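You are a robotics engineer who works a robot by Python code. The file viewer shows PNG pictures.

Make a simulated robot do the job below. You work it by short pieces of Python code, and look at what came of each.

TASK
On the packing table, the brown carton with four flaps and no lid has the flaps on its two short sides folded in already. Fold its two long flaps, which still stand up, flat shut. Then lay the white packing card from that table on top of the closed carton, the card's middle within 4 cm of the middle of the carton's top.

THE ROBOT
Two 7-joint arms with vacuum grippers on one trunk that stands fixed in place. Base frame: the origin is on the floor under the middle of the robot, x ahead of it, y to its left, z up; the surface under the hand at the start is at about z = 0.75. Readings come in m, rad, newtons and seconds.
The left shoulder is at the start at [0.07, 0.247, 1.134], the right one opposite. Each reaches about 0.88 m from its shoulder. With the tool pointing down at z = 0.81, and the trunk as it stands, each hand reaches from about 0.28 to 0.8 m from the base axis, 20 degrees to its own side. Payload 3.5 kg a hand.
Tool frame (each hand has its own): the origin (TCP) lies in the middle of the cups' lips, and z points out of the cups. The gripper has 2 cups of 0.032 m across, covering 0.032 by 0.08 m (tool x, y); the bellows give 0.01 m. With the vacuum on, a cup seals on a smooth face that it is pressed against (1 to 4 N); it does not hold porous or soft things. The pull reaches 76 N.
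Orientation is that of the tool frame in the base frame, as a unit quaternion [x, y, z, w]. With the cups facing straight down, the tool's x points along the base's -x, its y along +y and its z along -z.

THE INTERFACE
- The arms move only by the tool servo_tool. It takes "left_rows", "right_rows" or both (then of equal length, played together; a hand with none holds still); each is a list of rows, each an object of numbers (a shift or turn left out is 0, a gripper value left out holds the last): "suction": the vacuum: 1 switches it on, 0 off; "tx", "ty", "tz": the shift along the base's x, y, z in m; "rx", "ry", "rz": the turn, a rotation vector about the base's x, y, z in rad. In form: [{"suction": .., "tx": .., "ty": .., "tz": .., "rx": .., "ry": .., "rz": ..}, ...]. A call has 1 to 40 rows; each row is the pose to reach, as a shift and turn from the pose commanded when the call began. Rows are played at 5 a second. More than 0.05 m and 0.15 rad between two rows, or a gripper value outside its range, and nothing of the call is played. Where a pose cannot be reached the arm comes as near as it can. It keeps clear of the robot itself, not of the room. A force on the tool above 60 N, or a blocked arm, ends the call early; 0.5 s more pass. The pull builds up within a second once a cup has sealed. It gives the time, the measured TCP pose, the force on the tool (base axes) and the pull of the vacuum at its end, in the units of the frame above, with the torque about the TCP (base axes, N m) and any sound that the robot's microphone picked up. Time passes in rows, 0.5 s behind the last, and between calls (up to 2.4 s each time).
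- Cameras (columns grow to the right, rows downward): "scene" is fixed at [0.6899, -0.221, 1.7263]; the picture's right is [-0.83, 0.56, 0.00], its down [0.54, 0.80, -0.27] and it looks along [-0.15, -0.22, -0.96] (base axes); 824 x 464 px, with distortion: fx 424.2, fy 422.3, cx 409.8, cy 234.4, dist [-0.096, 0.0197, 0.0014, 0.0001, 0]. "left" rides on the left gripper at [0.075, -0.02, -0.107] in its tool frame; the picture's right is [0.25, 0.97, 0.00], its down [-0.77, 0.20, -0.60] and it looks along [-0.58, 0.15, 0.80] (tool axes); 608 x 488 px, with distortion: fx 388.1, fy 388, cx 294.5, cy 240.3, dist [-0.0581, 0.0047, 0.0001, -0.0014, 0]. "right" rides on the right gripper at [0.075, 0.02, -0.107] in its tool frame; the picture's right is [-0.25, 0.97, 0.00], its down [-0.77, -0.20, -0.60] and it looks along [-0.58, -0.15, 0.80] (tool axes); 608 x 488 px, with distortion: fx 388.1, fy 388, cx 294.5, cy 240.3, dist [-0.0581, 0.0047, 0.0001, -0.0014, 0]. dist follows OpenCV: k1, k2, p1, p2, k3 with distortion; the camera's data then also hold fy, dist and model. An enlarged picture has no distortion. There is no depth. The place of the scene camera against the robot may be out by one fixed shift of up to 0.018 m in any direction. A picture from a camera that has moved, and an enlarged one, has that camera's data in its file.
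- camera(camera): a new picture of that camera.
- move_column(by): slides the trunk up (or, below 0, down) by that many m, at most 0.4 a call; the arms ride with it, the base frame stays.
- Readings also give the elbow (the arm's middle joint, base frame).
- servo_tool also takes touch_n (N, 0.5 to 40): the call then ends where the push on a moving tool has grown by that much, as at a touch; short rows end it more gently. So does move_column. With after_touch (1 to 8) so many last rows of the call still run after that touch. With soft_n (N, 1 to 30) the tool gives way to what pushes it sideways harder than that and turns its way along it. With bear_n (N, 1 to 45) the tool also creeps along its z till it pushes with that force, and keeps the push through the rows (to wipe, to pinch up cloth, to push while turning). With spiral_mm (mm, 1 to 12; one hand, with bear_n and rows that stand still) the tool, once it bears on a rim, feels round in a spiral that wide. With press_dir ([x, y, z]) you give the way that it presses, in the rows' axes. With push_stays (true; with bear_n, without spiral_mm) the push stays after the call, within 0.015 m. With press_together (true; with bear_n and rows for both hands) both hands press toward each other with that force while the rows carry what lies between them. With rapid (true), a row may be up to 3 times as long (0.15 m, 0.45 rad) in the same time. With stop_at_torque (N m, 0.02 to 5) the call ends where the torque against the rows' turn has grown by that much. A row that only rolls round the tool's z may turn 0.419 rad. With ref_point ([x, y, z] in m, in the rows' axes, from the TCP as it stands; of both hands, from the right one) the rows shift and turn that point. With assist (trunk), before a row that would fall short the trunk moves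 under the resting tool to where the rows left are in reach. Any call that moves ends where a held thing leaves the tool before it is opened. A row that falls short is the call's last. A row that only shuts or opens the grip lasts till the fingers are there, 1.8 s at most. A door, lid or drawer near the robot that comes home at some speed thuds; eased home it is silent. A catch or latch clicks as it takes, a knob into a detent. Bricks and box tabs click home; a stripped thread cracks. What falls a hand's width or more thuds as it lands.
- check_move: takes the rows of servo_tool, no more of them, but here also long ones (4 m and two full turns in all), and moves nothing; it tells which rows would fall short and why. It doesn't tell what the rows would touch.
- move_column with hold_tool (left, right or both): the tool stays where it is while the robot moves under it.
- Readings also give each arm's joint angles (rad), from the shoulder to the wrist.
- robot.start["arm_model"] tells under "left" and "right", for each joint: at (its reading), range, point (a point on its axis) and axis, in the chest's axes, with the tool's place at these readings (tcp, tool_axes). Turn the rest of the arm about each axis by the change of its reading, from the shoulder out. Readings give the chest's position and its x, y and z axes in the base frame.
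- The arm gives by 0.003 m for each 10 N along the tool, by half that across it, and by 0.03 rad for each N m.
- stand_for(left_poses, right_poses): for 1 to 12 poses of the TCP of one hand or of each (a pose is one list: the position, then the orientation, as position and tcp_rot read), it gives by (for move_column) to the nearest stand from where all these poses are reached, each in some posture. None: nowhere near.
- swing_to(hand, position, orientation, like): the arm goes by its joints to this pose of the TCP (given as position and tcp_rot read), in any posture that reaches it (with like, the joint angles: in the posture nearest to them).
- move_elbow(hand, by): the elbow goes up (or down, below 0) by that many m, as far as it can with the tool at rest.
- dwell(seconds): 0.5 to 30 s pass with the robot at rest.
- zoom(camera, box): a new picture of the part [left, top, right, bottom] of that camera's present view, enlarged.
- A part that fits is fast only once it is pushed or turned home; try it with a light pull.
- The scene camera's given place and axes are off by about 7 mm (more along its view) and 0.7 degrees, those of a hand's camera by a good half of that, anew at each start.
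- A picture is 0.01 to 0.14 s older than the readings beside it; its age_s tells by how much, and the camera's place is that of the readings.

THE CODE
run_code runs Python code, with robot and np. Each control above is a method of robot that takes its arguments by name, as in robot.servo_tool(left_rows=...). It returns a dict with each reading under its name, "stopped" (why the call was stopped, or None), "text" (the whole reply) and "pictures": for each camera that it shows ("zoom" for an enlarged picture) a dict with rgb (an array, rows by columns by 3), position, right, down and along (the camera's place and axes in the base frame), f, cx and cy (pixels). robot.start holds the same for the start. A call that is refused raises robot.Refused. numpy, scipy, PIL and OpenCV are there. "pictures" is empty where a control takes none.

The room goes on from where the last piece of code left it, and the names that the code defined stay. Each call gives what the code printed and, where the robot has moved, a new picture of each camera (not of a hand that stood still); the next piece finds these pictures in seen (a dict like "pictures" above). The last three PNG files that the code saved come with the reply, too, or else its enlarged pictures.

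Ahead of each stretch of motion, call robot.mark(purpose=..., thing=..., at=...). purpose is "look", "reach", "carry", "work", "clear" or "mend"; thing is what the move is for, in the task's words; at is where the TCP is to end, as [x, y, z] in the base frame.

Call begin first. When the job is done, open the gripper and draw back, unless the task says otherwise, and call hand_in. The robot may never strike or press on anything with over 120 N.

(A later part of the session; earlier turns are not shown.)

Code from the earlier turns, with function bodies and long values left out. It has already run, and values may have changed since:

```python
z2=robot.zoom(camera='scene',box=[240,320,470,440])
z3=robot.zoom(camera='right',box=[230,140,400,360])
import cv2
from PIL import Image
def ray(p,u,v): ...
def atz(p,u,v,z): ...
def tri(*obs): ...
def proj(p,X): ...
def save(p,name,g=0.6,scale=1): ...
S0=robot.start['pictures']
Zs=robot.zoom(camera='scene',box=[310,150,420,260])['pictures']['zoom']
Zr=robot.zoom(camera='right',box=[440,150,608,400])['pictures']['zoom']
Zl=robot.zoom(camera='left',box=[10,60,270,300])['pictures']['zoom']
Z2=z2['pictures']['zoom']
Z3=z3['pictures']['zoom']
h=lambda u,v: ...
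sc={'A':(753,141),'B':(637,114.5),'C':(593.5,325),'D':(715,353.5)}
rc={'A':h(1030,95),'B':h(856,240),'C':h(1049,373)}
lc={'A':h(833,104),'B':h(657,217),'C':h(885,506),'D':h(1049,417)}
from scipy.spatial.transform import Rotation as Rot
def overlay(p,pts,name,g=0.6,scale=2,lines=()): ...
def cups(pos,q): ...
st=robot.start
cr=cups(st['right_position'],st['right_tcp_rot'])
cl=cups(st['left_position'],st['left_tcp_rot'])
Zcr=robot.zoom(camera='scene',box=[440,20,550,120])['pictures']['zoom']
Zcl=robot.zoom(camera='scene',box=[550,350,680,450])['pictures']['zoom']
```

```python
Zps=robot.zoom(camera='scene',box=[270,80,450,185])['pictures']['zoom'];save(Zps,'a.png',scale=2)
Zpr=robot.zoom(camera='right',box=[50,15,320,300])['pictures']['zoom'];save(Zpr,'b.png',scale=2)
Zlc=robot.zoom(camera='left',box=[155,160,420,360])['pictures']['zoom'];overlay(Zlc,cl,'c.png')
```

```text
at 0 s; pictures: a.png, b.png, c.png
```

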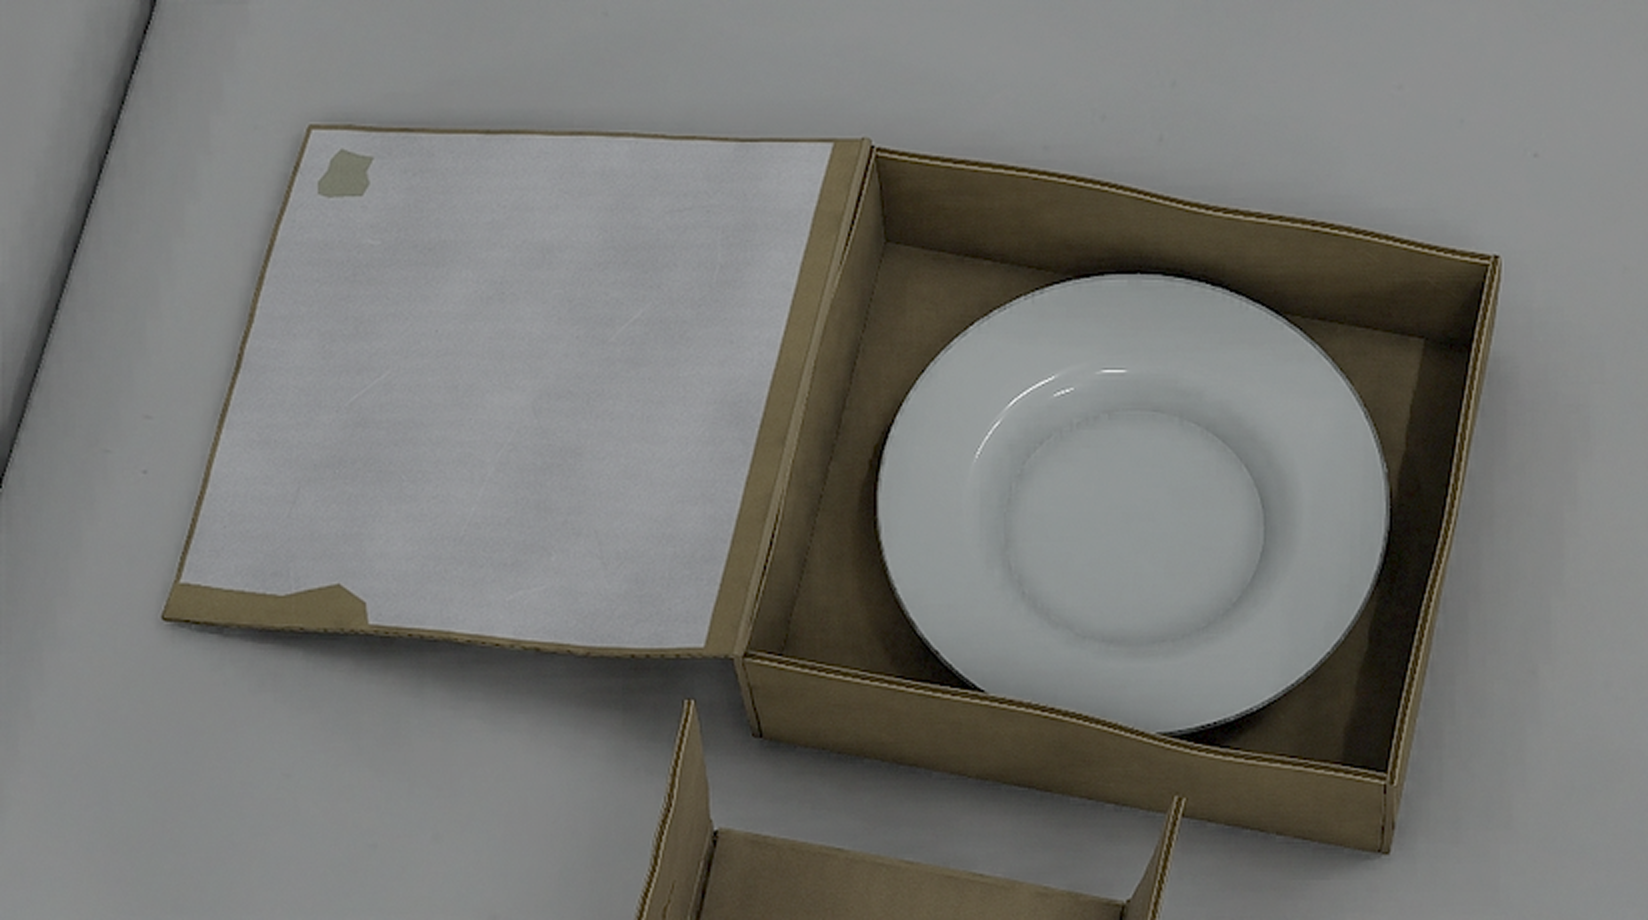

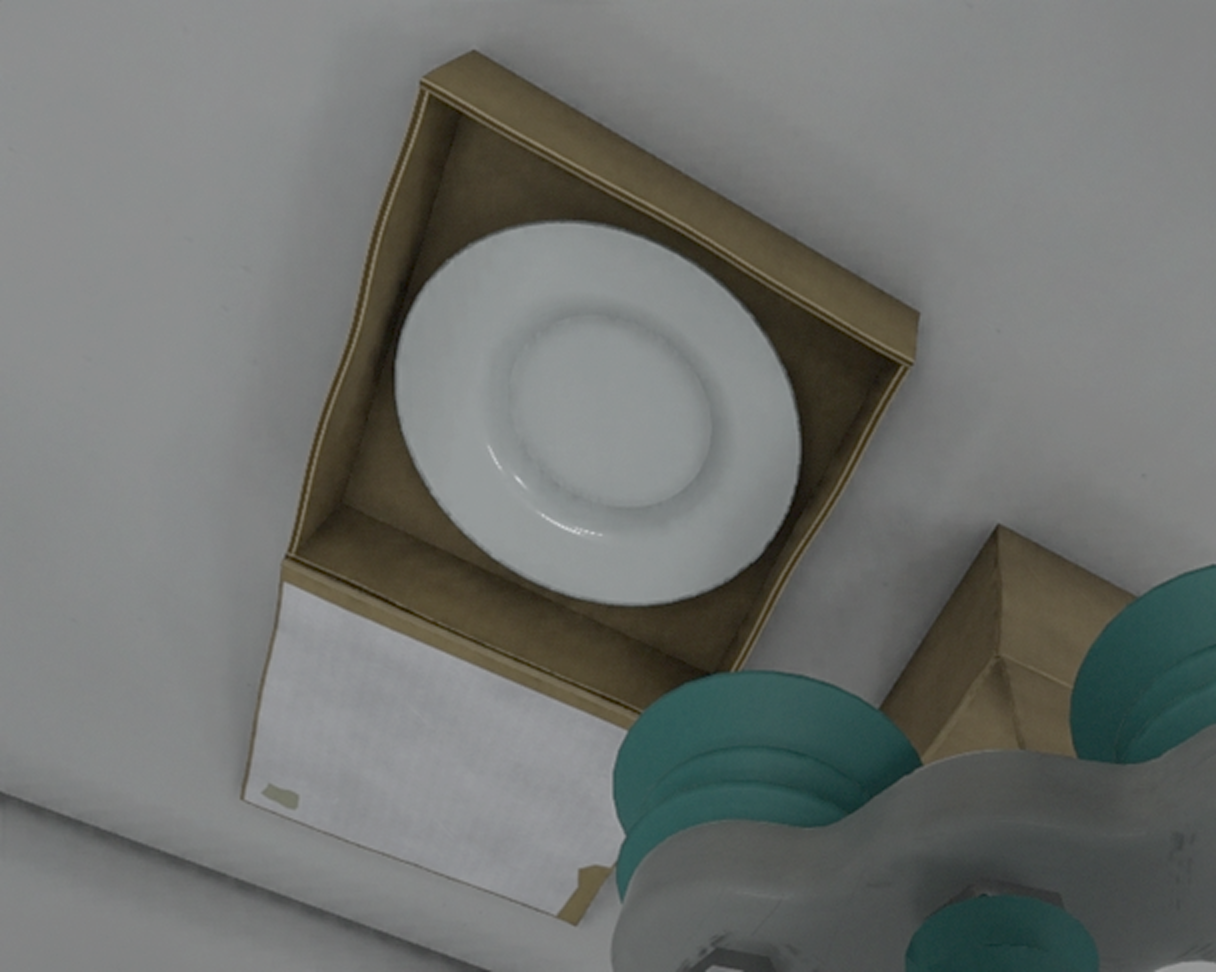

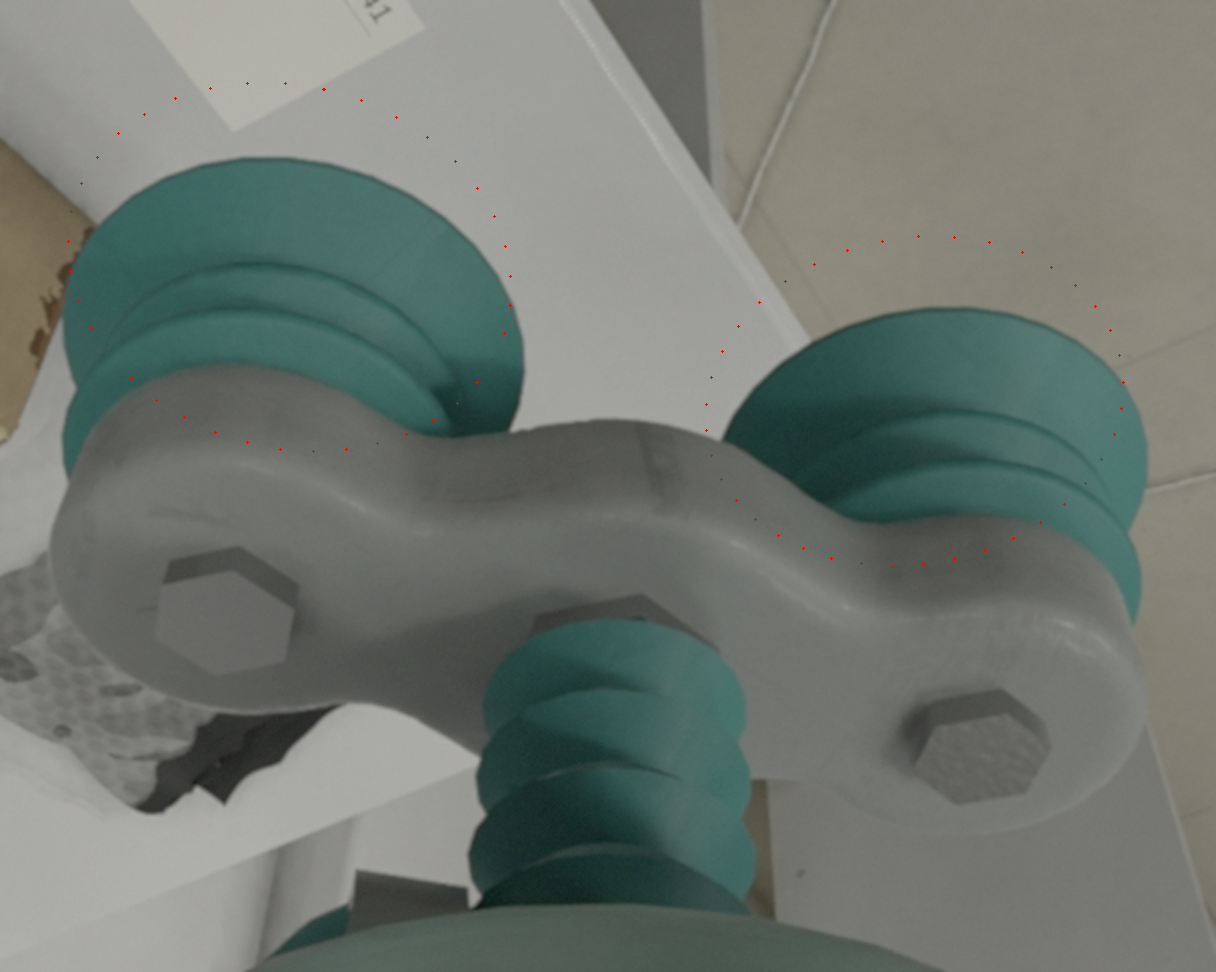

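```python
from scipy.optimize import least_squares
def corr(p,c):
    B=np.array([p['right'],p['down'],p['along']]).T
    B2=B@Rot.from_rotvec(c[3:]).as_matrix()
    q=dict(p);q['position']=np.array(p['position'])+B@c[:3];q['right'],q['down'],q['along']=B2.T
    return q
pts={}
for k in sc:
    pts['card'+k]=[('s',Z2,sc[k]),('l',Zl,lc[k])]+([('r',Zr,rc[k])] if k in rc else [])
pts['teab']=[('r',Zr,h(756,402)),('l',Zl,h(559,400))]
pts['lid1']=[('r',Zr,h(487,801)),('l',Zl,h(145,783)),('s',Z2,(129,112))]
pts['p1']=[('s',Zps,h(1500,256)),('r',Zpr,h(421,79))]
pts['p2']=[('s',Zps,h(1389,853)),('r',Zpr,h(919,313))]
pts['p3']=[('s',Zps,h(833,142)),('r',Zpr,h(284,582))]
pts['p4']=[('s',Zps,h(309,126)),('r',Zpr,h(242,799))]
pts['p5']=[('s',Zps,h(163,618)),('r',Zpr,h(576,925))]
pts['p6']=[('s',Zps,h(339,584)),('r',Zpr,h(579,868))]
pts['ctop']=[('s',Zs,h(1078,279)),('r',Z3,h(538,289))]
cupobs=[('s',Zcr,'right',[h(*q) for q in [(734,700),(826,782),(910,710),(760,760),(580,512),(670,593),(606,568)]],st),
('s',Zcl,'left',[h(*q) for q in [(388,272),(480,170),(505,402),(420,362)]],st),
('r',Z3,'right',[h(*q) for q in [(632,368),(880,160),(1087,330),(722,211),(23,460),(205,309),(380,358)]],st),
('l',Zlc,'left',[h(*q) for q in [(63,318),(270,157),(524,365),(950,307),(1148,465),(808,343)]],st)]
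names=list(pts)
ontable=['cardA','cardB','cardC','cardD','teab','p2']
def solve():
    names=list(pts)
    X0=np.concatenate([tri(*[(p,*uv) for _,p,uv in pts[n]])[0] for n in names])
    def res(x):
        C={'s':x[:6],'r':x[6:12],'l':x[12:18]};zt,lz,lr,ly=x[18:22];X=x[22:].reshape(-1,3);r=[]
        r+=list(C['s']/[.008,.008,.012,.01,.01,.01])+list(C['r']/[.003,.003,.004,.006,.006,.006])+list(C['l']/[.003,.003,.004,.006,.006,.006])
        r+=[(zt-.75)/.01,lz/.001,(lr-.016)/.0003,(ly-.024)/.0003]
        for n,Xi in zip(names,X):
            for c,p,uv in pts[n]:
                r+=list((proj(corr(p,C[c]),Xi)-uv)/p['f']/.001)
            if n in ontable: r.append((Xi[2]-zt)/.001)
        for c,p,hand,uvs,s_ in cupobs:
            R=Rot.from_quat(s_[hand+'_tcp_rot']).as_matrix();t=np.array(s_[hand+'_position'])
            for uv in uvs:
                o,d=ray(corr(p,C[c]),*uv);o=R.T@(o-t);d=R.T@d;P=o+d*(lz-o[2])/d[2]
                r.append((np.hypot(P[0],abs(P[1])-ly)-lr)/.0005)
        return np.array(r)
    s=least_squares(res,np.concatenate([np.zeros(18),[.75,0,.016,.024],X0]),loss='soft_l1',x_scale=.001)
    x=s.x;print('cost',s.cost,len(s.fun),'max',np.abs(s.fun).max());print(x[:18].reshape(3,6),x[18:22])
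    for n,Xi in zip(names,x[22:].reshape(-1,3)):print(n,Xi)
    return {'s':x[:6],'r':x[6:12],'l':x[12:18]},x[18],dict(zip(names,x[22:].reshape(-1,3)))
CC,zt,XP=solve()
Zc=corr(Zs,CC['s']);Z3c=corr(Z3,CC['r'])
print('bottom',atz(Zc,*h(996,868),zt),atz(Zc,*h(598,796),zt),atz(Z3c,*h(537,112),zt),atz(Zc,*h(1090,405),zt))
for z in (0.845,0.85,0.855,0.86):
    print(z,[atz(Zc,*h(*q),z) for q in [(985,781),(530,702),(664,208),(1078,279)]])
for z in (0.90,0.91,0.92):
    print(z,[atz(Zc,*h(*q),z) for q in [(1012,710),(513,605),(642,81),(1124,177)]])
```

```text
cost 6.976934235238385 112 max 1.676190569688855
[[-0.0021 -0.0011  0.0144 -0.0006  0.0127 -0.0097]
 [-0.0026 -0.0017  0.004  -0.0008 -0.0025 -0.0043]
 [-0.0001 -0.005   0.0019  0.0004 -0.005   0.0027]] [ 0.7509 -0.0007  0.0163  0.024 ]
cardA [ 0.6118 -0.1541  0.751 ]
cardB [ 0.6636 -0.2088  0.7508]
cardC [ 0.7554 -0.1214  0.7506]
cardD [ 0.703  -0.0667  0.7509]
teab [ 0.7408 -0.2415  0.7513]
lid1 [ 0.9121 -0.3779  0.8115]
p1 [ 0.2955 -0.6574  0.7991]
p2 [ 0.4143 -0.5372  0.7507]
p3 [ 0.4368 -0.7951  0.8003]
p4 [ 0.5544 -0.9182  0.7522]
p5 [ 0.673  -0.7996  0.7503]
p6 [ 0.6255 -0.7713  0.7655]
ctop [ 0.5064 -0.53    0.8517]
bottom [ 0.6024 -0.4302  0.7509] [ 0.6843 -0.5102  0.7509] [ 0.505  -0.5293  0.7509] [ 0.5039 -0.5308  0.7509]
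0.845 [array([ 0.6008, -0.4309,  0.845 ]), array([ 0.6862, -0.5133,  0.845 ]), array([ 0.5857, -0.6107,  0.845 ]), array([ 0.505 , -0.5325,  0.845 ])]
0.85 [array([ 0.6013, -0.4297,  0.85  ]), array([ 0.6862, -0.5117,  0.85  ]), array([ 0.5863, -0.6085,  0.85  ]), array([ 0.506 , -0.5307,  0.85  ])]
0.855 [array([ 0.6018, -0.4285,  0.855 ]), array([ 0.6862, -0.51  ,  0.855 ]), array([ 0.5869, -0.6063,  0.855 ]), array([ 0.5071, -0.5289,  0.855 ])]
0.86 [array([ 0.6023, -0.4273,  0.86  ]), array([ 0.6863, -0.5084,  0.86  ]), array([ 0.5875, -0.6041,  0.86  ]), array([ 0.5081, -0.5272,  0.86  ])]
0.9 [array([ 0.5913, -0.429 ,  0.9   ]), array([ 0.6772, -0.5183,  0.9   ]), array([ 0.5786, -0.6189,  0.9   ]), array([ 0.4918, -0.5296,  0.9   ])]
0.91 [array([ 0.5925, -0.4266,  0.91  ]), array([ 0.6773, -0.5147,  0.91  ]), array([ 0.5799, -0.6141,  0.91  ]), array([ 0.4942, -0.5258,  0.91  ])]
0.92 [array([ 0.5937, -0.4241,  0.92  ]), array([ 0.6775, -0.5111,  0.92  ]), array([ 0.5813, -0.6093,  0.92  ]), array([ 0.4967, -0.5221,  0.92  ])]
at 0 s; pictures: none, as the robot has not moved
```

```python
ang=np.radians(45.8);U=np.array([np.cos(ang),np.sin(ang),0]);V=np.array([np.sin(ang),-np.cos(ang),0]);Zv=np.array([0,0,1.])
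C0=np.array([0.5963,-0.5203,0])
W=lambda u,v,z:C0+u*U+v*V+z*Zv
L=lambda X:np.array([(X-C0)@U,(X-C0)@V,X[2]])
Z4=robot.zoom(camera='right',box=[255,230,385,360])['pictures']['zoom']
P=[atz(Zc,*h(*q),z) for q in [(1012,710),(513,605),(642,81),(1124,177)] for z in (.90,.91,.92,.93)]
box=[W(a*.0695,b*.058,.852) for a,b in[(1,1),(1,-1),(-1,-1),(-1,1)]]
overlay(corr(Z4,CC['r']),P,'a.png',lines=[(box[i],box[i-1]) for i in range(4)])
overlay(Zc,[],'b.png',lines=[(box[i],box[i-1]) for i in range(4)]+[(b,b+.058*Zv) for b in box]+[(b,b-.101*Zv) for b in box])
for p in P:print(L(p))
```

```text
[ 0.0619 -0.0672  0.9   ]
[ 0.0646 -0.0681  0.91  ]
[ 0.0672 -0.069   0.92  ]
[ 0.0698 -0.0698  0.93  ]
[0.0578 0.0566 0.9   ]
[0.0605 0.0542 0.91  ]
[0.0632 0.0518 0.92  ]
[0.0659 0.0494 0.93  ]
[-0.083   0.0561  0.9   ]
[-0.0786  0.0537  0.91  ]
[-0.0742  0.0513  0.92  ]
[-0.0698  0.0489  0.93  ]
[-0.0795 -0.0685  0.9   ]
[-0.0751 -0.0693  0.91  ]
[-0.0708 -0.0702  0.92  ]
[-0.0664 -0.071   0.93  ]
at 0 s; pictures: a.png, b.png
```

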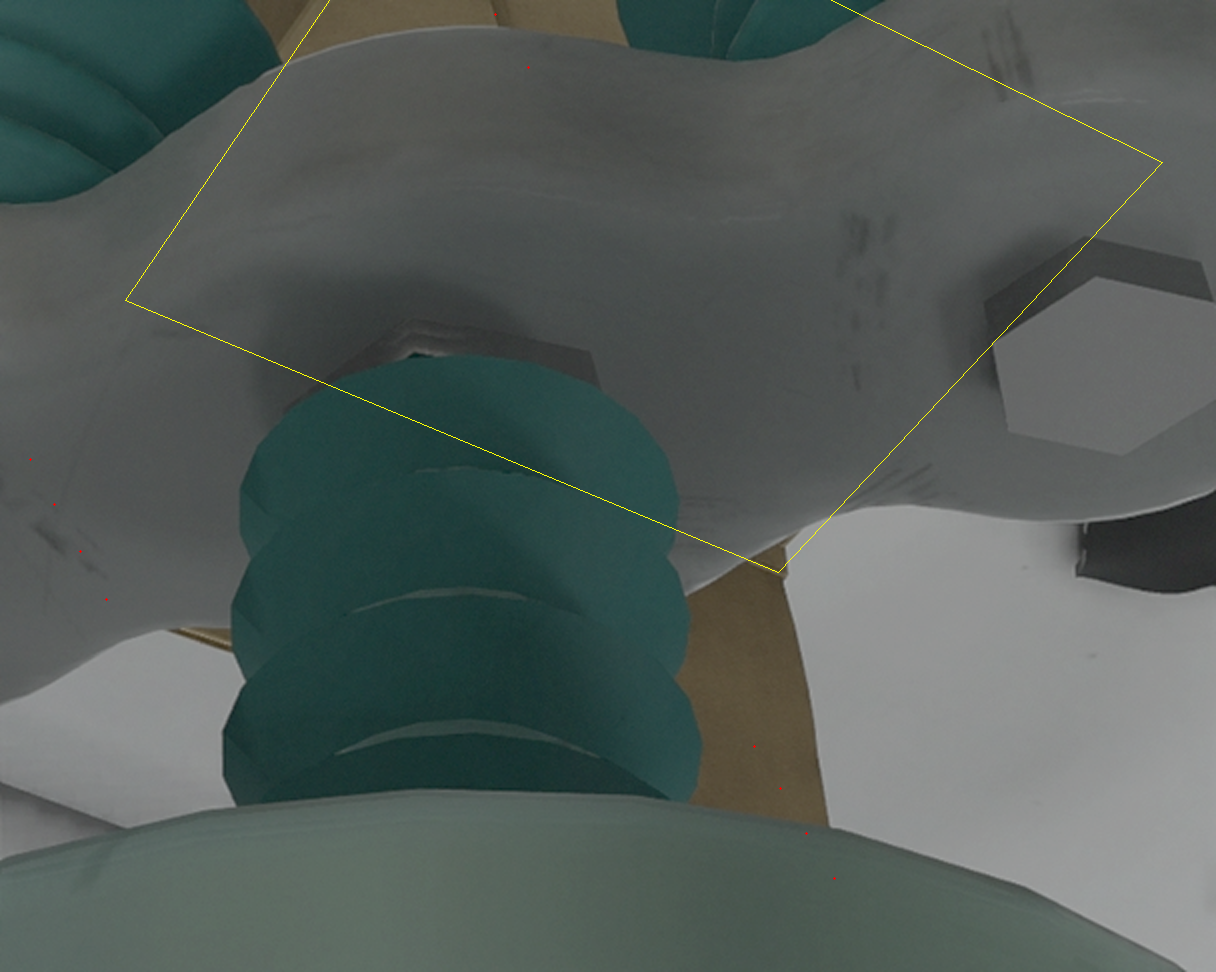

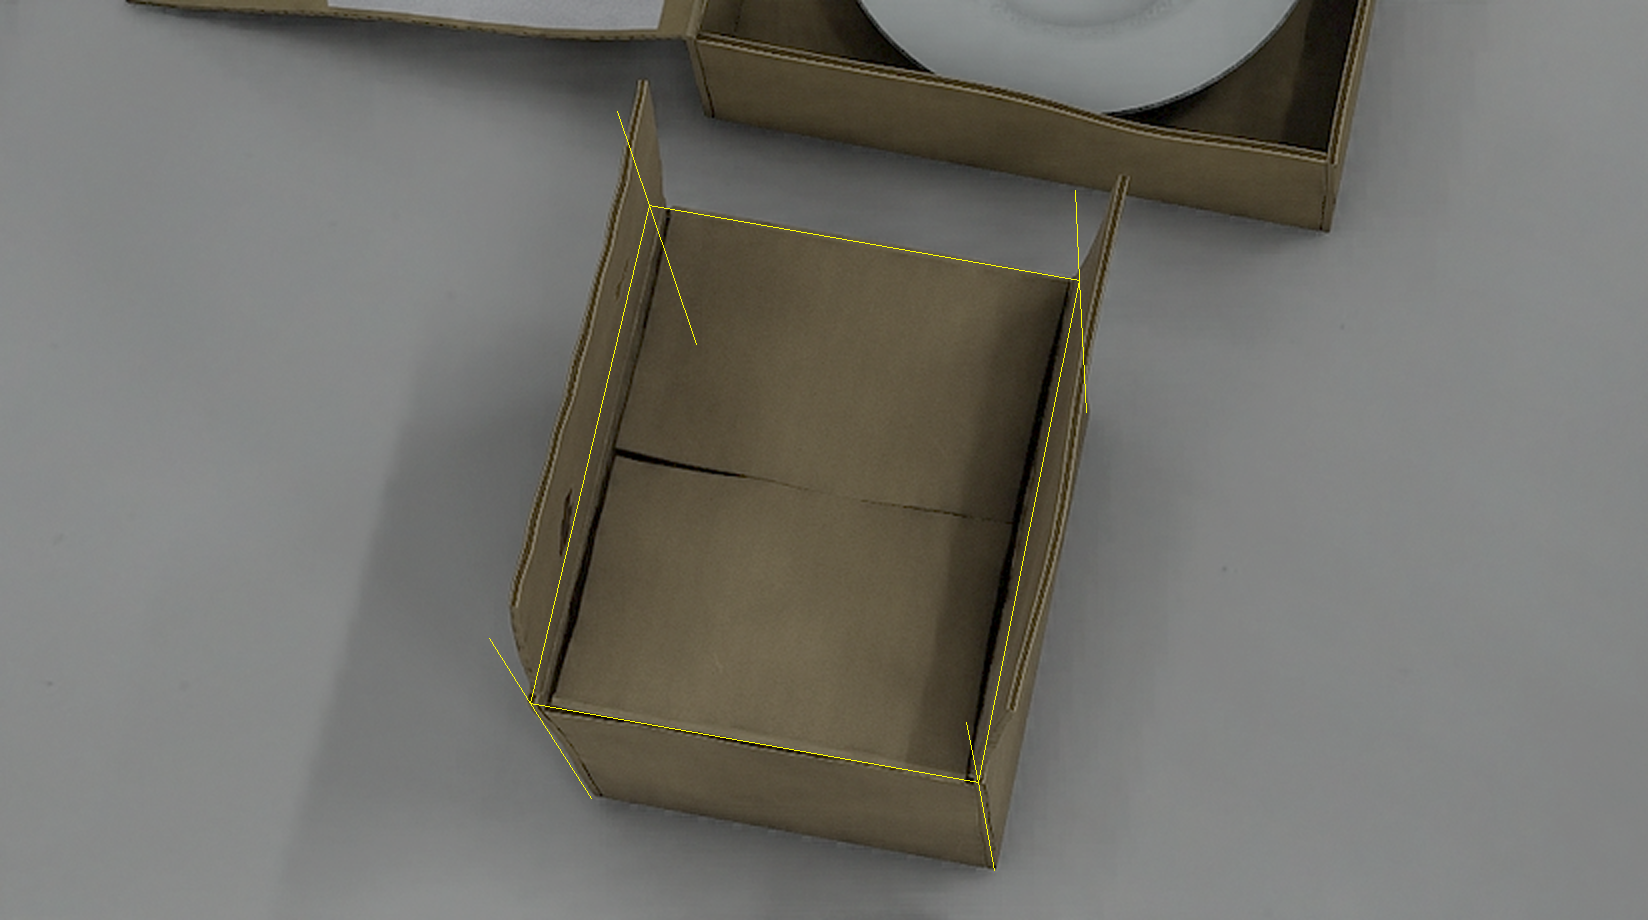

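```python
Za=robot.zoom(camera='scene',box=[322,215,398,260])['pictures']['zoom'];save(Za,'a.png',g=.5,scale=2)
Zb=robot.zoom(camera='scene',box=[332,155,408,200])['pictures']['zoom'];save(Zb,'b.png',g=.5,scale=2)
Zd=robot.zoom(camera='right',box=[260,160,345,245])['pictures']['zoom'];save(Zd,'c.png',g=.5,scale=2)
```

```text
at 0 s; pictures: a.png, b.png, c.png
```

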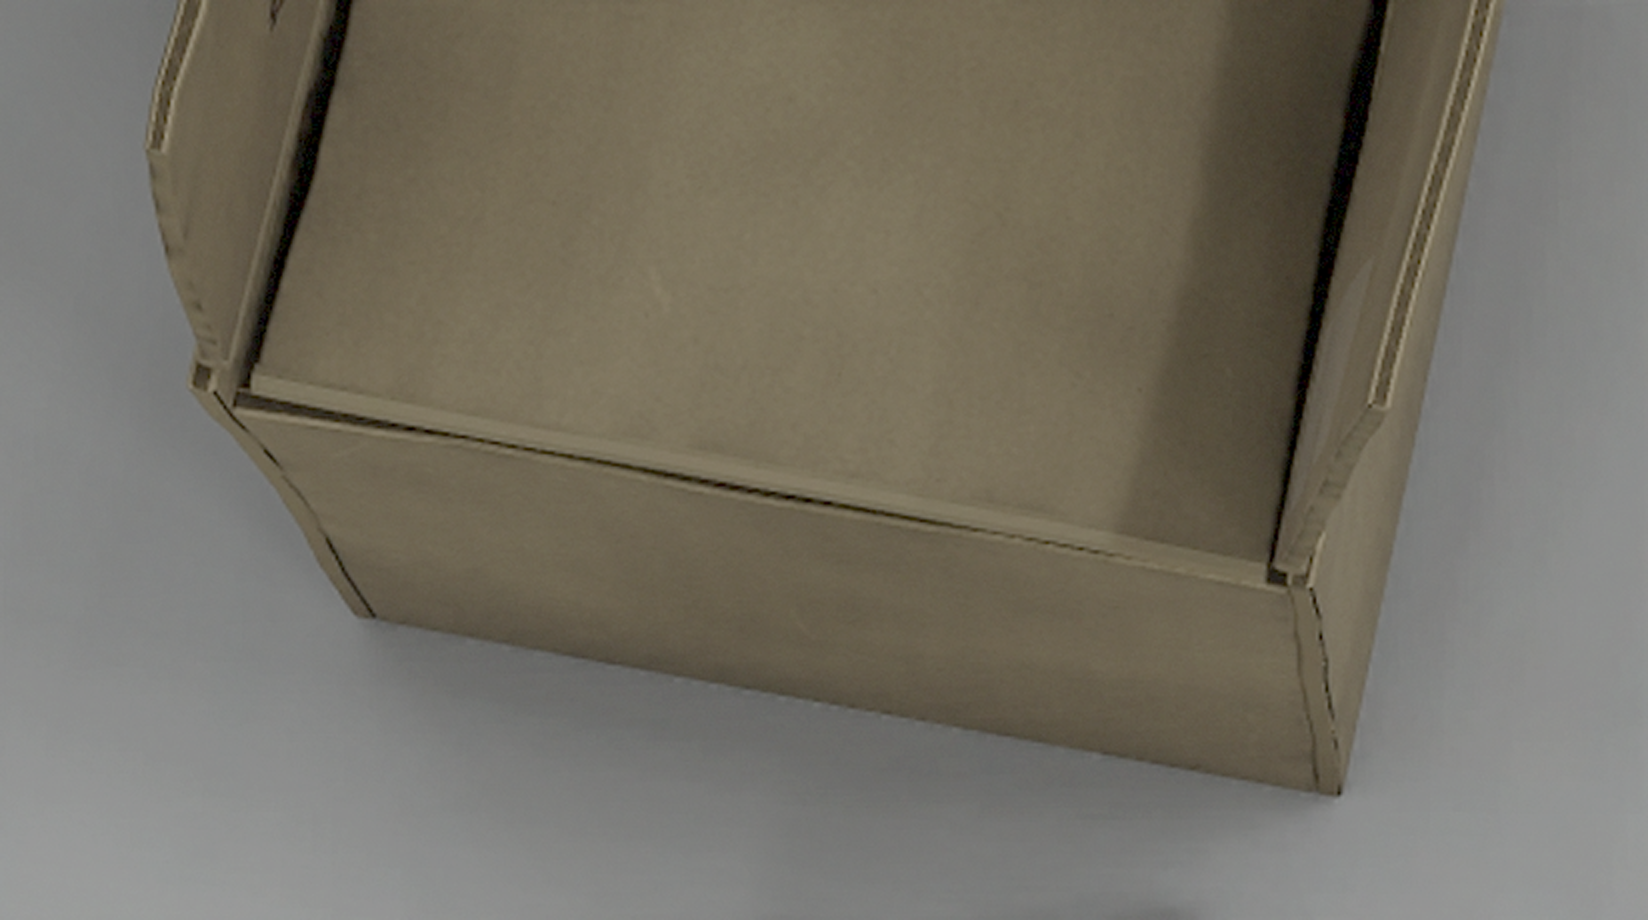

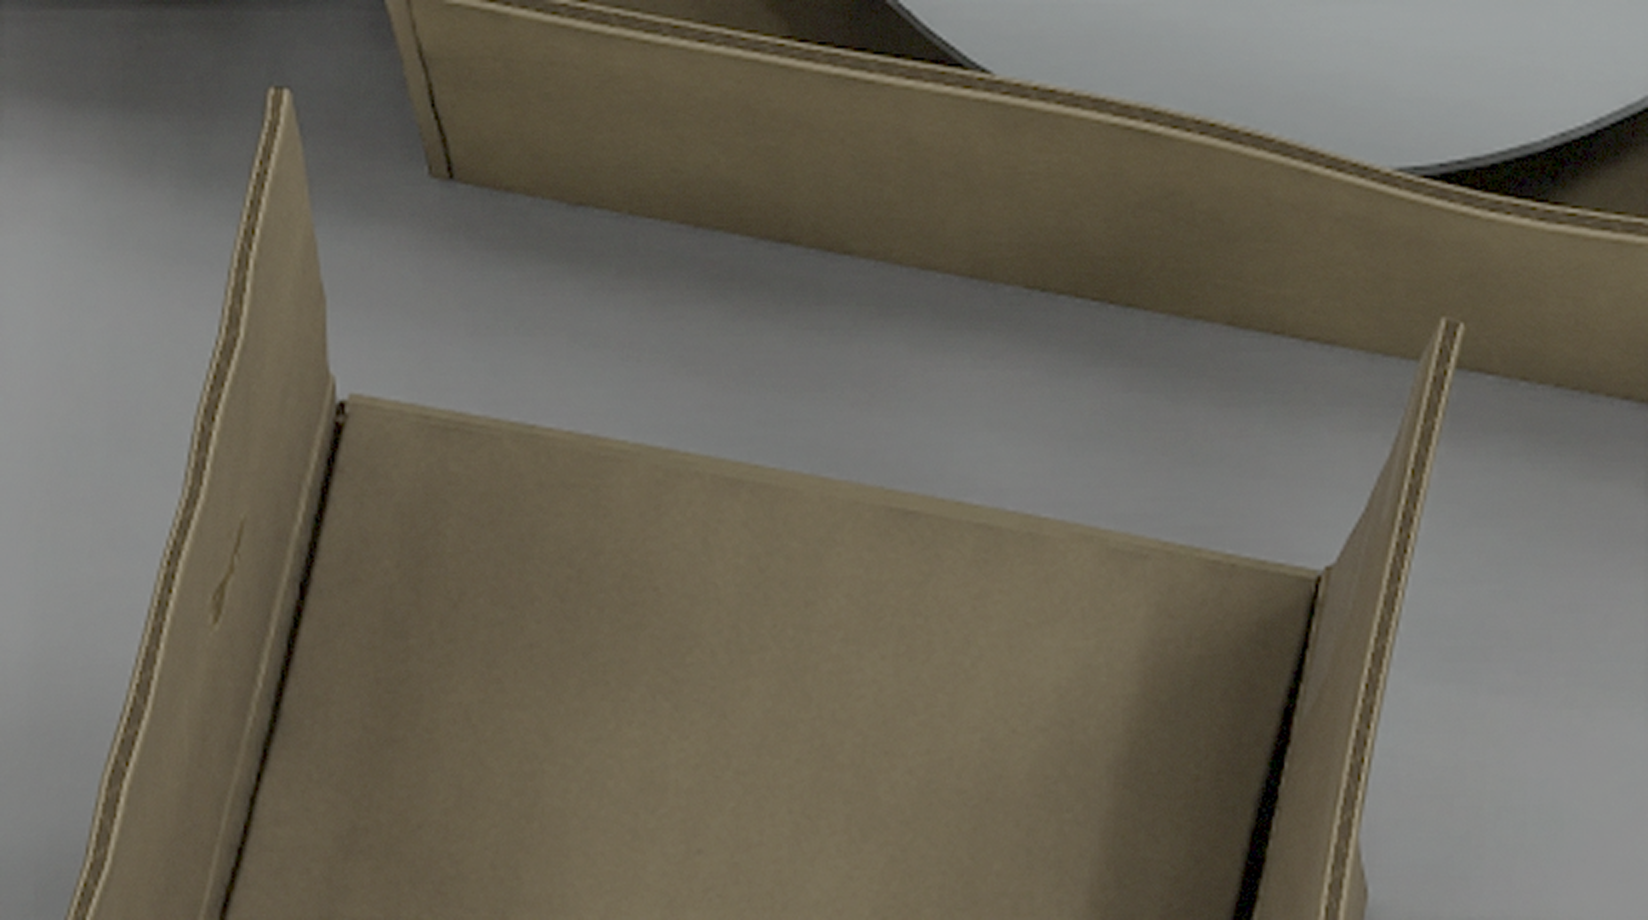

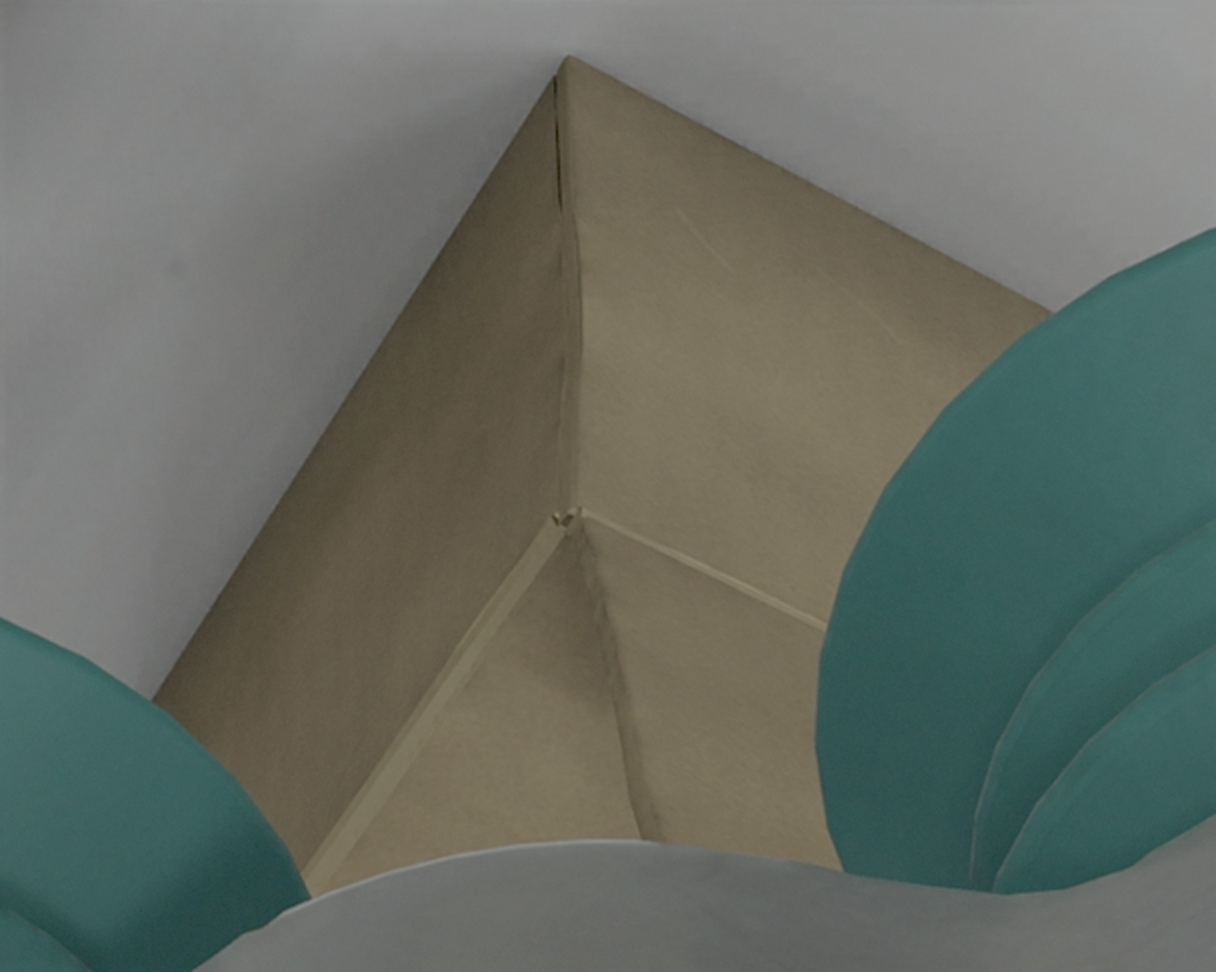

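```python
def atu(p,uv,u):
    o,d=ray(p,*uv);t=(u-(o-C0)@U)/(d@U);return L(o+t*d)
Zac=corr(Za,CC['s']);Zbc=corr(Zb,CC['s']);Zdc=corr(Zd,CC['r'])
print('bottoms',L(atz(Zac,*h(1342,795),zt)),L(atz(Zac,*h(355,615),zt)),L(atz(Zdc,*h(569,54),zt)))
for q in [(200,378),(1300,580),(237,408),(1288,590),(157,150),(1380,404)]:print(q,atu(Zac,h(*q),.069))
for q in [(279,88),(1453,320),(350,397),(1315,570)]:print(q,atu(Zbc,h(*q),-.069))
print(atu(Zdc,h(580,508),-.070),atu(Zdc,h(553,514),-.070))
Rdown=Rot.from_quat([0,1,0,0])
Rw=Rot.from_rotvec([0,0,ang-np.pi/2])*Rdown
print(Rw.as_matrix(),Rw.as_quat())
cmd={'p':np.array(st['right_position']),'R':Rot.from_quat(st['right_tcp_rot'])}
def mkrows(poses,suction=None):
    rows=[]
    for p,R in poses:
        t=np.array(p)-cmd['p'];r=(R*cmd['R'].inv()).as_rotvec()
        d=dict(zip(['tx','ty','tz','rx','ry','rz'],map(float,[*t,*r])))
        if suction is not None:d['suction']=suction
        rows.append(d)
    return rows
card=np.mean([XP['card'+k] for k in 'ABCD'],0);e=XP['cardD']-XP['cardA']+XP['cardC']-XP['cardB'];print(card,np.degrees(np.arctan2(e[1],e[0])),L(cmd['p']))
way=[W(0,-.11,.91),W(0,-.02,.86),W(0,0,.96),W(0,.1,.96),W(0,.1,.91),W(0,.02,.86),W(0,0,.95),card+[0,0,.18],card,card+[0,0,.18],W(0,0,.87)]
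print(robot.check_move(right_rows=mkrows([(p,Rw) for p in way]))['text'])
```

```text
bottoms [ 0.0692 -0.0586  0.7509] [0.0687 0.057  0.7509] [-0.0702 -0.0594  0.7509]
(200, 378) [0.069  0.0575 0.8535]
(1300, 580) [ 0.069  -0.0583  0.8507]
(237, 408) [0.069  0.0553 0.8432]
(1288, 590) [ 0.069  -0.0568  0.8453]
(157, 150) [0.069  0.0466 0.9405]
(1380, 404) [ 0.069  -0.0695  0.9269]
(279, 88) [-0.069   0.048   0.9324]
(1453, 320) [-0.069  -0.0708  0.925 ]
(350, 397) [-0.069   0.0511  0.8547]
(1315, 570) [-0.069  -0.0553  0.8529]
[-0.07   -0.06    0.8535] [-0.07   -0.0546  0.8471]
[[-0.7169  0.6972  0.    ]
 [ 0.6972  0.7169  0.    ]
 [ 0.      0.     -1.    ]] [0.3762 0.9265 0.     0.    ]
[ 0.6835 -0.1377  0.7508] 43.694068745580736 [-0.1526 -0.1972  1.1297]
every row is in reach
at 0 s; pictures: scene
```

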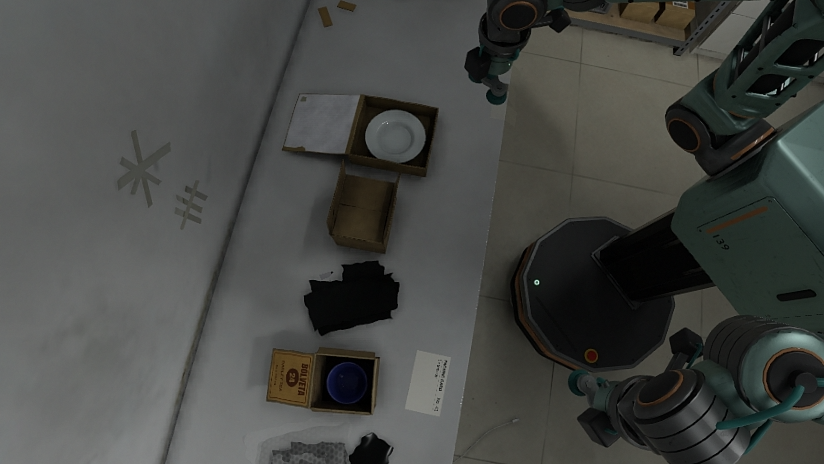

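```python
def intool(p,hand):
    R=Rot.from_quat(st[hand+'_tcp_rot']).as_matrix();t=np.array(st[hand+'_position']);q=dict(p)
    q['position']=R.T@(p['position']-t)
    for k in('right','down','along'):q[k]=R.T@p[k]
    return q
a=intool(corr(Zcr,CC['s']),'right');b=intool(corr(Zcl,CC['s']),'left')
print(tri((a,*h(546,450)),(b,*h(477,600))),tri((a,*h(578,312)),(b,*h(580,640))),tri((a,*h(675,259)),(b,*h(705,540))))
```

```text
(array([-0.0457, -0.0144, -0.0637]), [0.0003, 0.0003]) (array([-0.0453, -0.015 , -0.0961]), [0.0003, 0.0003]) (array([-0.0255, -0.0149, -0.0954]), [0.0001, 0.0001])
at 0 s; pictures: none, as the robot has not moved
```

```python
from scipy.spatial.transform import Slerp
from math import comb
def bez(ctrl,n,R1=None,ease=True):
    ctrl=[cmd['p']]+[np.array(c) for c in ctrl];m=len(ctrl)-1
    t=np.linspace(0,1,400)[:,None];P=sum(comb(m,i)*t**i*(1-t)**(m-i)*c for i,c in enumerate(ctrl))
    return along(P,n,R1,ease)
def along(P,n,R1=None,ease=True):
    P=np.array(P);s=np.r_[0,np.cumsum(np.linalg.norm(np.diff(P,axis=0),axis=1))];s/=s[-1]
    k=np.arange(1,n+1)/n
    if ease:k=k*k*(3-2*k)
    sl=Slerp([0,1],Rot.concatenate([cmd['R'],R1 if R1 is not None else cmd['R']]))
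    return [(np.array([np.interp(x,s,P[:,j]) for j in range(3)]),sl(min(x,1))) for x in k]
def go(poses,suction=None,**kw):
    r=robot.servo_tool(right_rows=mkrows(poses,suction),**kw)
    if r['stopped'] is None: cmd['p'],cmd['R']=np.array(poses[-1][0]),poses[-1][1]
    else: cmd['p']=np.array(r['right_position'])
    print('stopped',r['stopped'],'L',L(np.array(r['right_position'])),'cmd',L(cmd['p']),'F',r['right_ft_force'],'M',r['right_moment'],'pull',r['right_pull'],[l for l in r['text'].split('\n') if 'sound' in l or 'heard' in l])
    return r
tgt=W(0,-.097,.911)
robot.mark(purpose='reach',thing='near long flap of the carton',at=tgt.tolist())
r=go(bez([W(-.03,-.15,.96),tgt],12,Rw),suction=0)
print(r['text'])
```

```text
stopped None L [-0.001  -0.0963  0.9105] cmd [ 0.    -0.097  0.911] F [0.6, 0.6, -0.1] M [0.0, 0.02, -0.01] pull 0.0 []
time: 2.9
left_position: [0.5279, -0.0423, 1.1626]
left_tcp_rot: [0.0, 1.0, 0.0, -0.001]
left_ft_force: [-0.7, 0.0, -0.1]
left_moment: [-0.02, 0.01, -0.03]
left_pull: 0.0
left_joint angles: [2.543, -0.236, 0.805, 1.213, 0.904, -1.218, -0.079]
left_elbow: [0.2805, 0.142, 1.4026]
right_position: [0.5266, -0.4539, 0.9105]
right_tcp_rot: [0.376, 0.926, 0.003, -0.002]
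right_ft_force: [0.6, 0.6, -0.1]
right_moment: [0.0, 0.02, -0.01]
right_pull: 0.0
right_joint angles: [2.321, 0.202, -0.445, 1.693, -0.241, -0.616, 0.463]
right_elbow: [0.3441, -0.3336, 1.3497]
right joints allow a turn about the tool's z of: [3.142, -4.014]
trunk travel left (down, up): [-0.63, 0.21]
chest position: [0.0004, 0.0003, 1.134]
chest axes: [[1.0, 0.0, -0.0001], [0.0, 1.0, 0.0004], [0.0001, -0.0004, 1.0]]
at 3 s; pictures: scene, right
```

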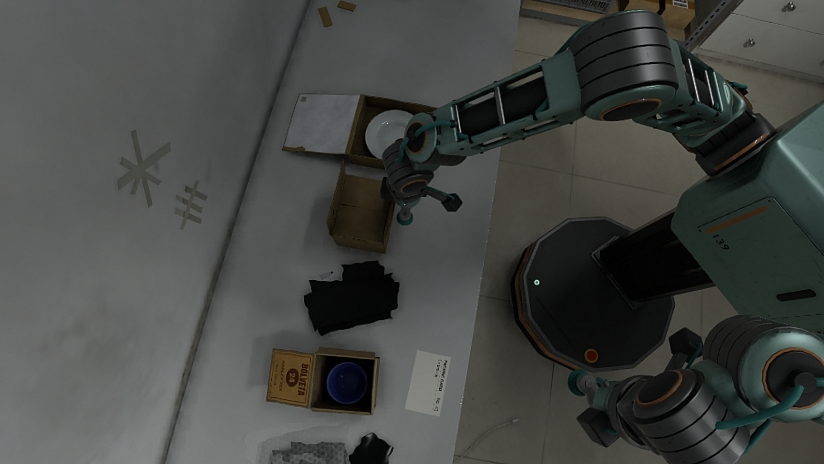

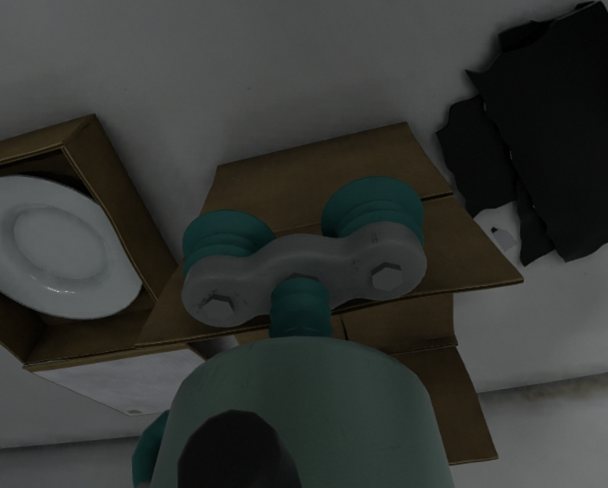

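```python
R1=corr(seen['right'],CC['r'])
for nm,a_,b_ in [('near+',(523,281),(Zac,*h(1380,404))),('near-',(135,345),(Zbc,*h(1453,320))),('far+',(497,458),(Zac,*h(157,150))),('nh+',(454,193),(Zac,*h(1305,582))),('fh+',(457,344),(Zac,*h(208,378))),('b+',(406,122),(Zac,*h(1342,795)))]:
    x,e=tri((R1,*a_),b_);print(nm,L(x),e)
Zq=robot.zoom(camera='right',box=[330,160,560,480])['pictures']['zoom'];save(Zq,'a.png',g=.5,scale=2)
```

```text
near+ [ 0.0682 -0.0692  0.9236] [0.0, 0.0]
near- [-0.0698 -0.0707  0.9232] [0.0, 0.0]
far+ [0.0659 0.0493 0.9295] [0.0001, 0.0001]
nh+ [ 0.0692 -0.0589  0.8502] [0.0002, 0.0002]
fh+ [0.0692 0.0565 0.8538] [0.0003, 0.0003]
b+ [ 0.0688 -0.0584  0.7497] [0.0001, 0.0001]
at 3 s; pictures: a.png
```

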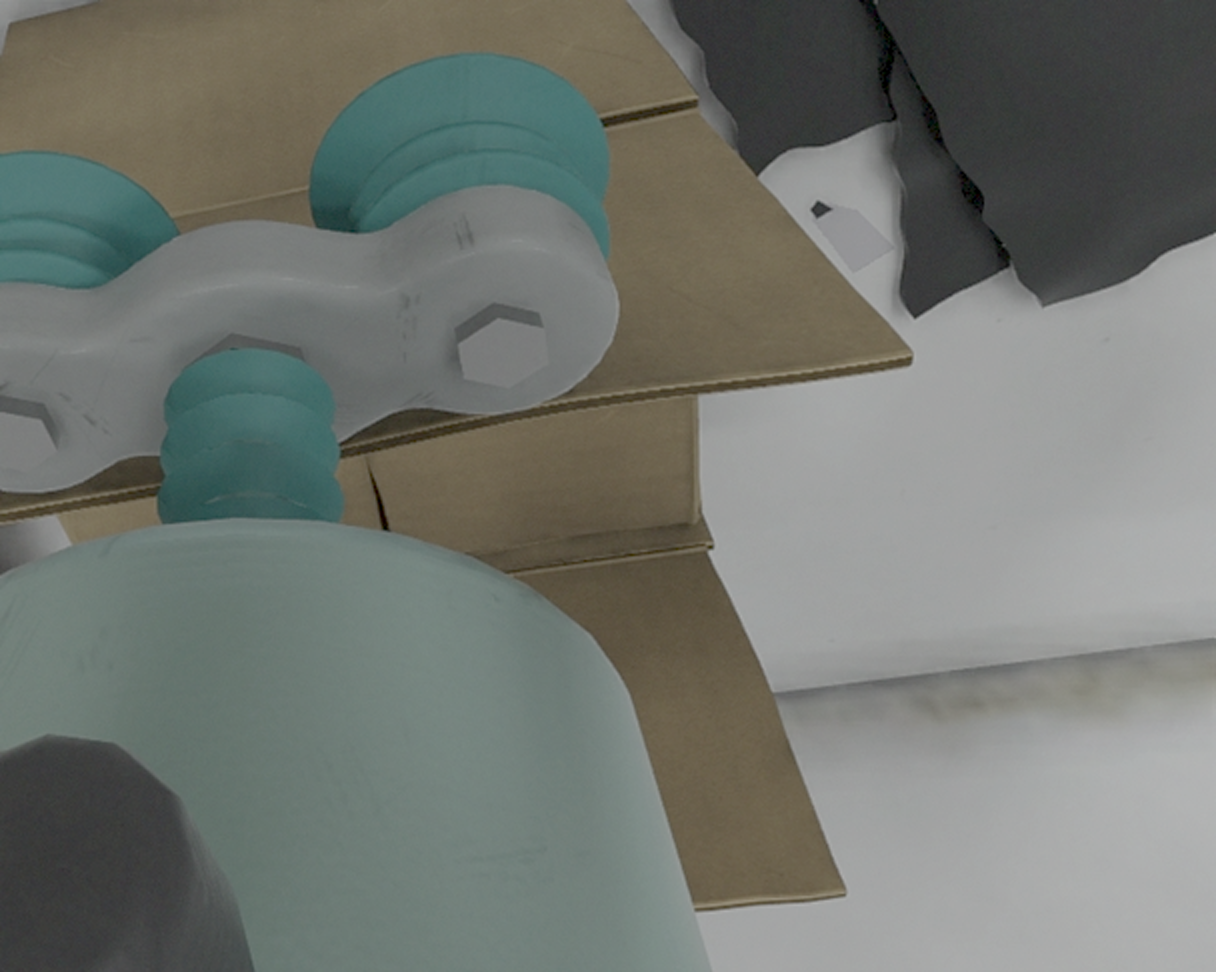

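```python
def arc(side,th,r=.059):
    # side=+1: near flap folding toward +v ; -1: far flap
    hv,hz=(-.057,.851) if side>0 else (.056,.855)
    t=np.radians(th)
    return W(0,hv+side*(r*np.sin(t)-.0015*np.cos(t)-.016),hz+r*np.cos(t)+.0015*np.sin(t))
robot.mark(purpose='work',thing='near long flap of the carton',at=arc(1,90).tolist())
r=go(along([cmd['p']]+[arc(1,t) for t in range(-5,56,5)],9,ease=False))
Zq=robot.zoom(camera='scene',box=[310,150,420,260])['pictures']['zoom']
boxl=[(box[i],box[i-1]) for i in range(4)]+[(b,b-.101*Zv) for b in box]
overlay(corr(Zq,CC['s']),[],'a.png',lines=boxl)
```

```text
stopped None L [ 0.0006 -0.026   0.8866] cmd [ 0.     -0.0255  0.8861] F [-0.1, 0.8, -0.4] M [0.02, 0.04, 0.0] pull 0.1 []
at 5 s; pictures: scene, right, a.png
```

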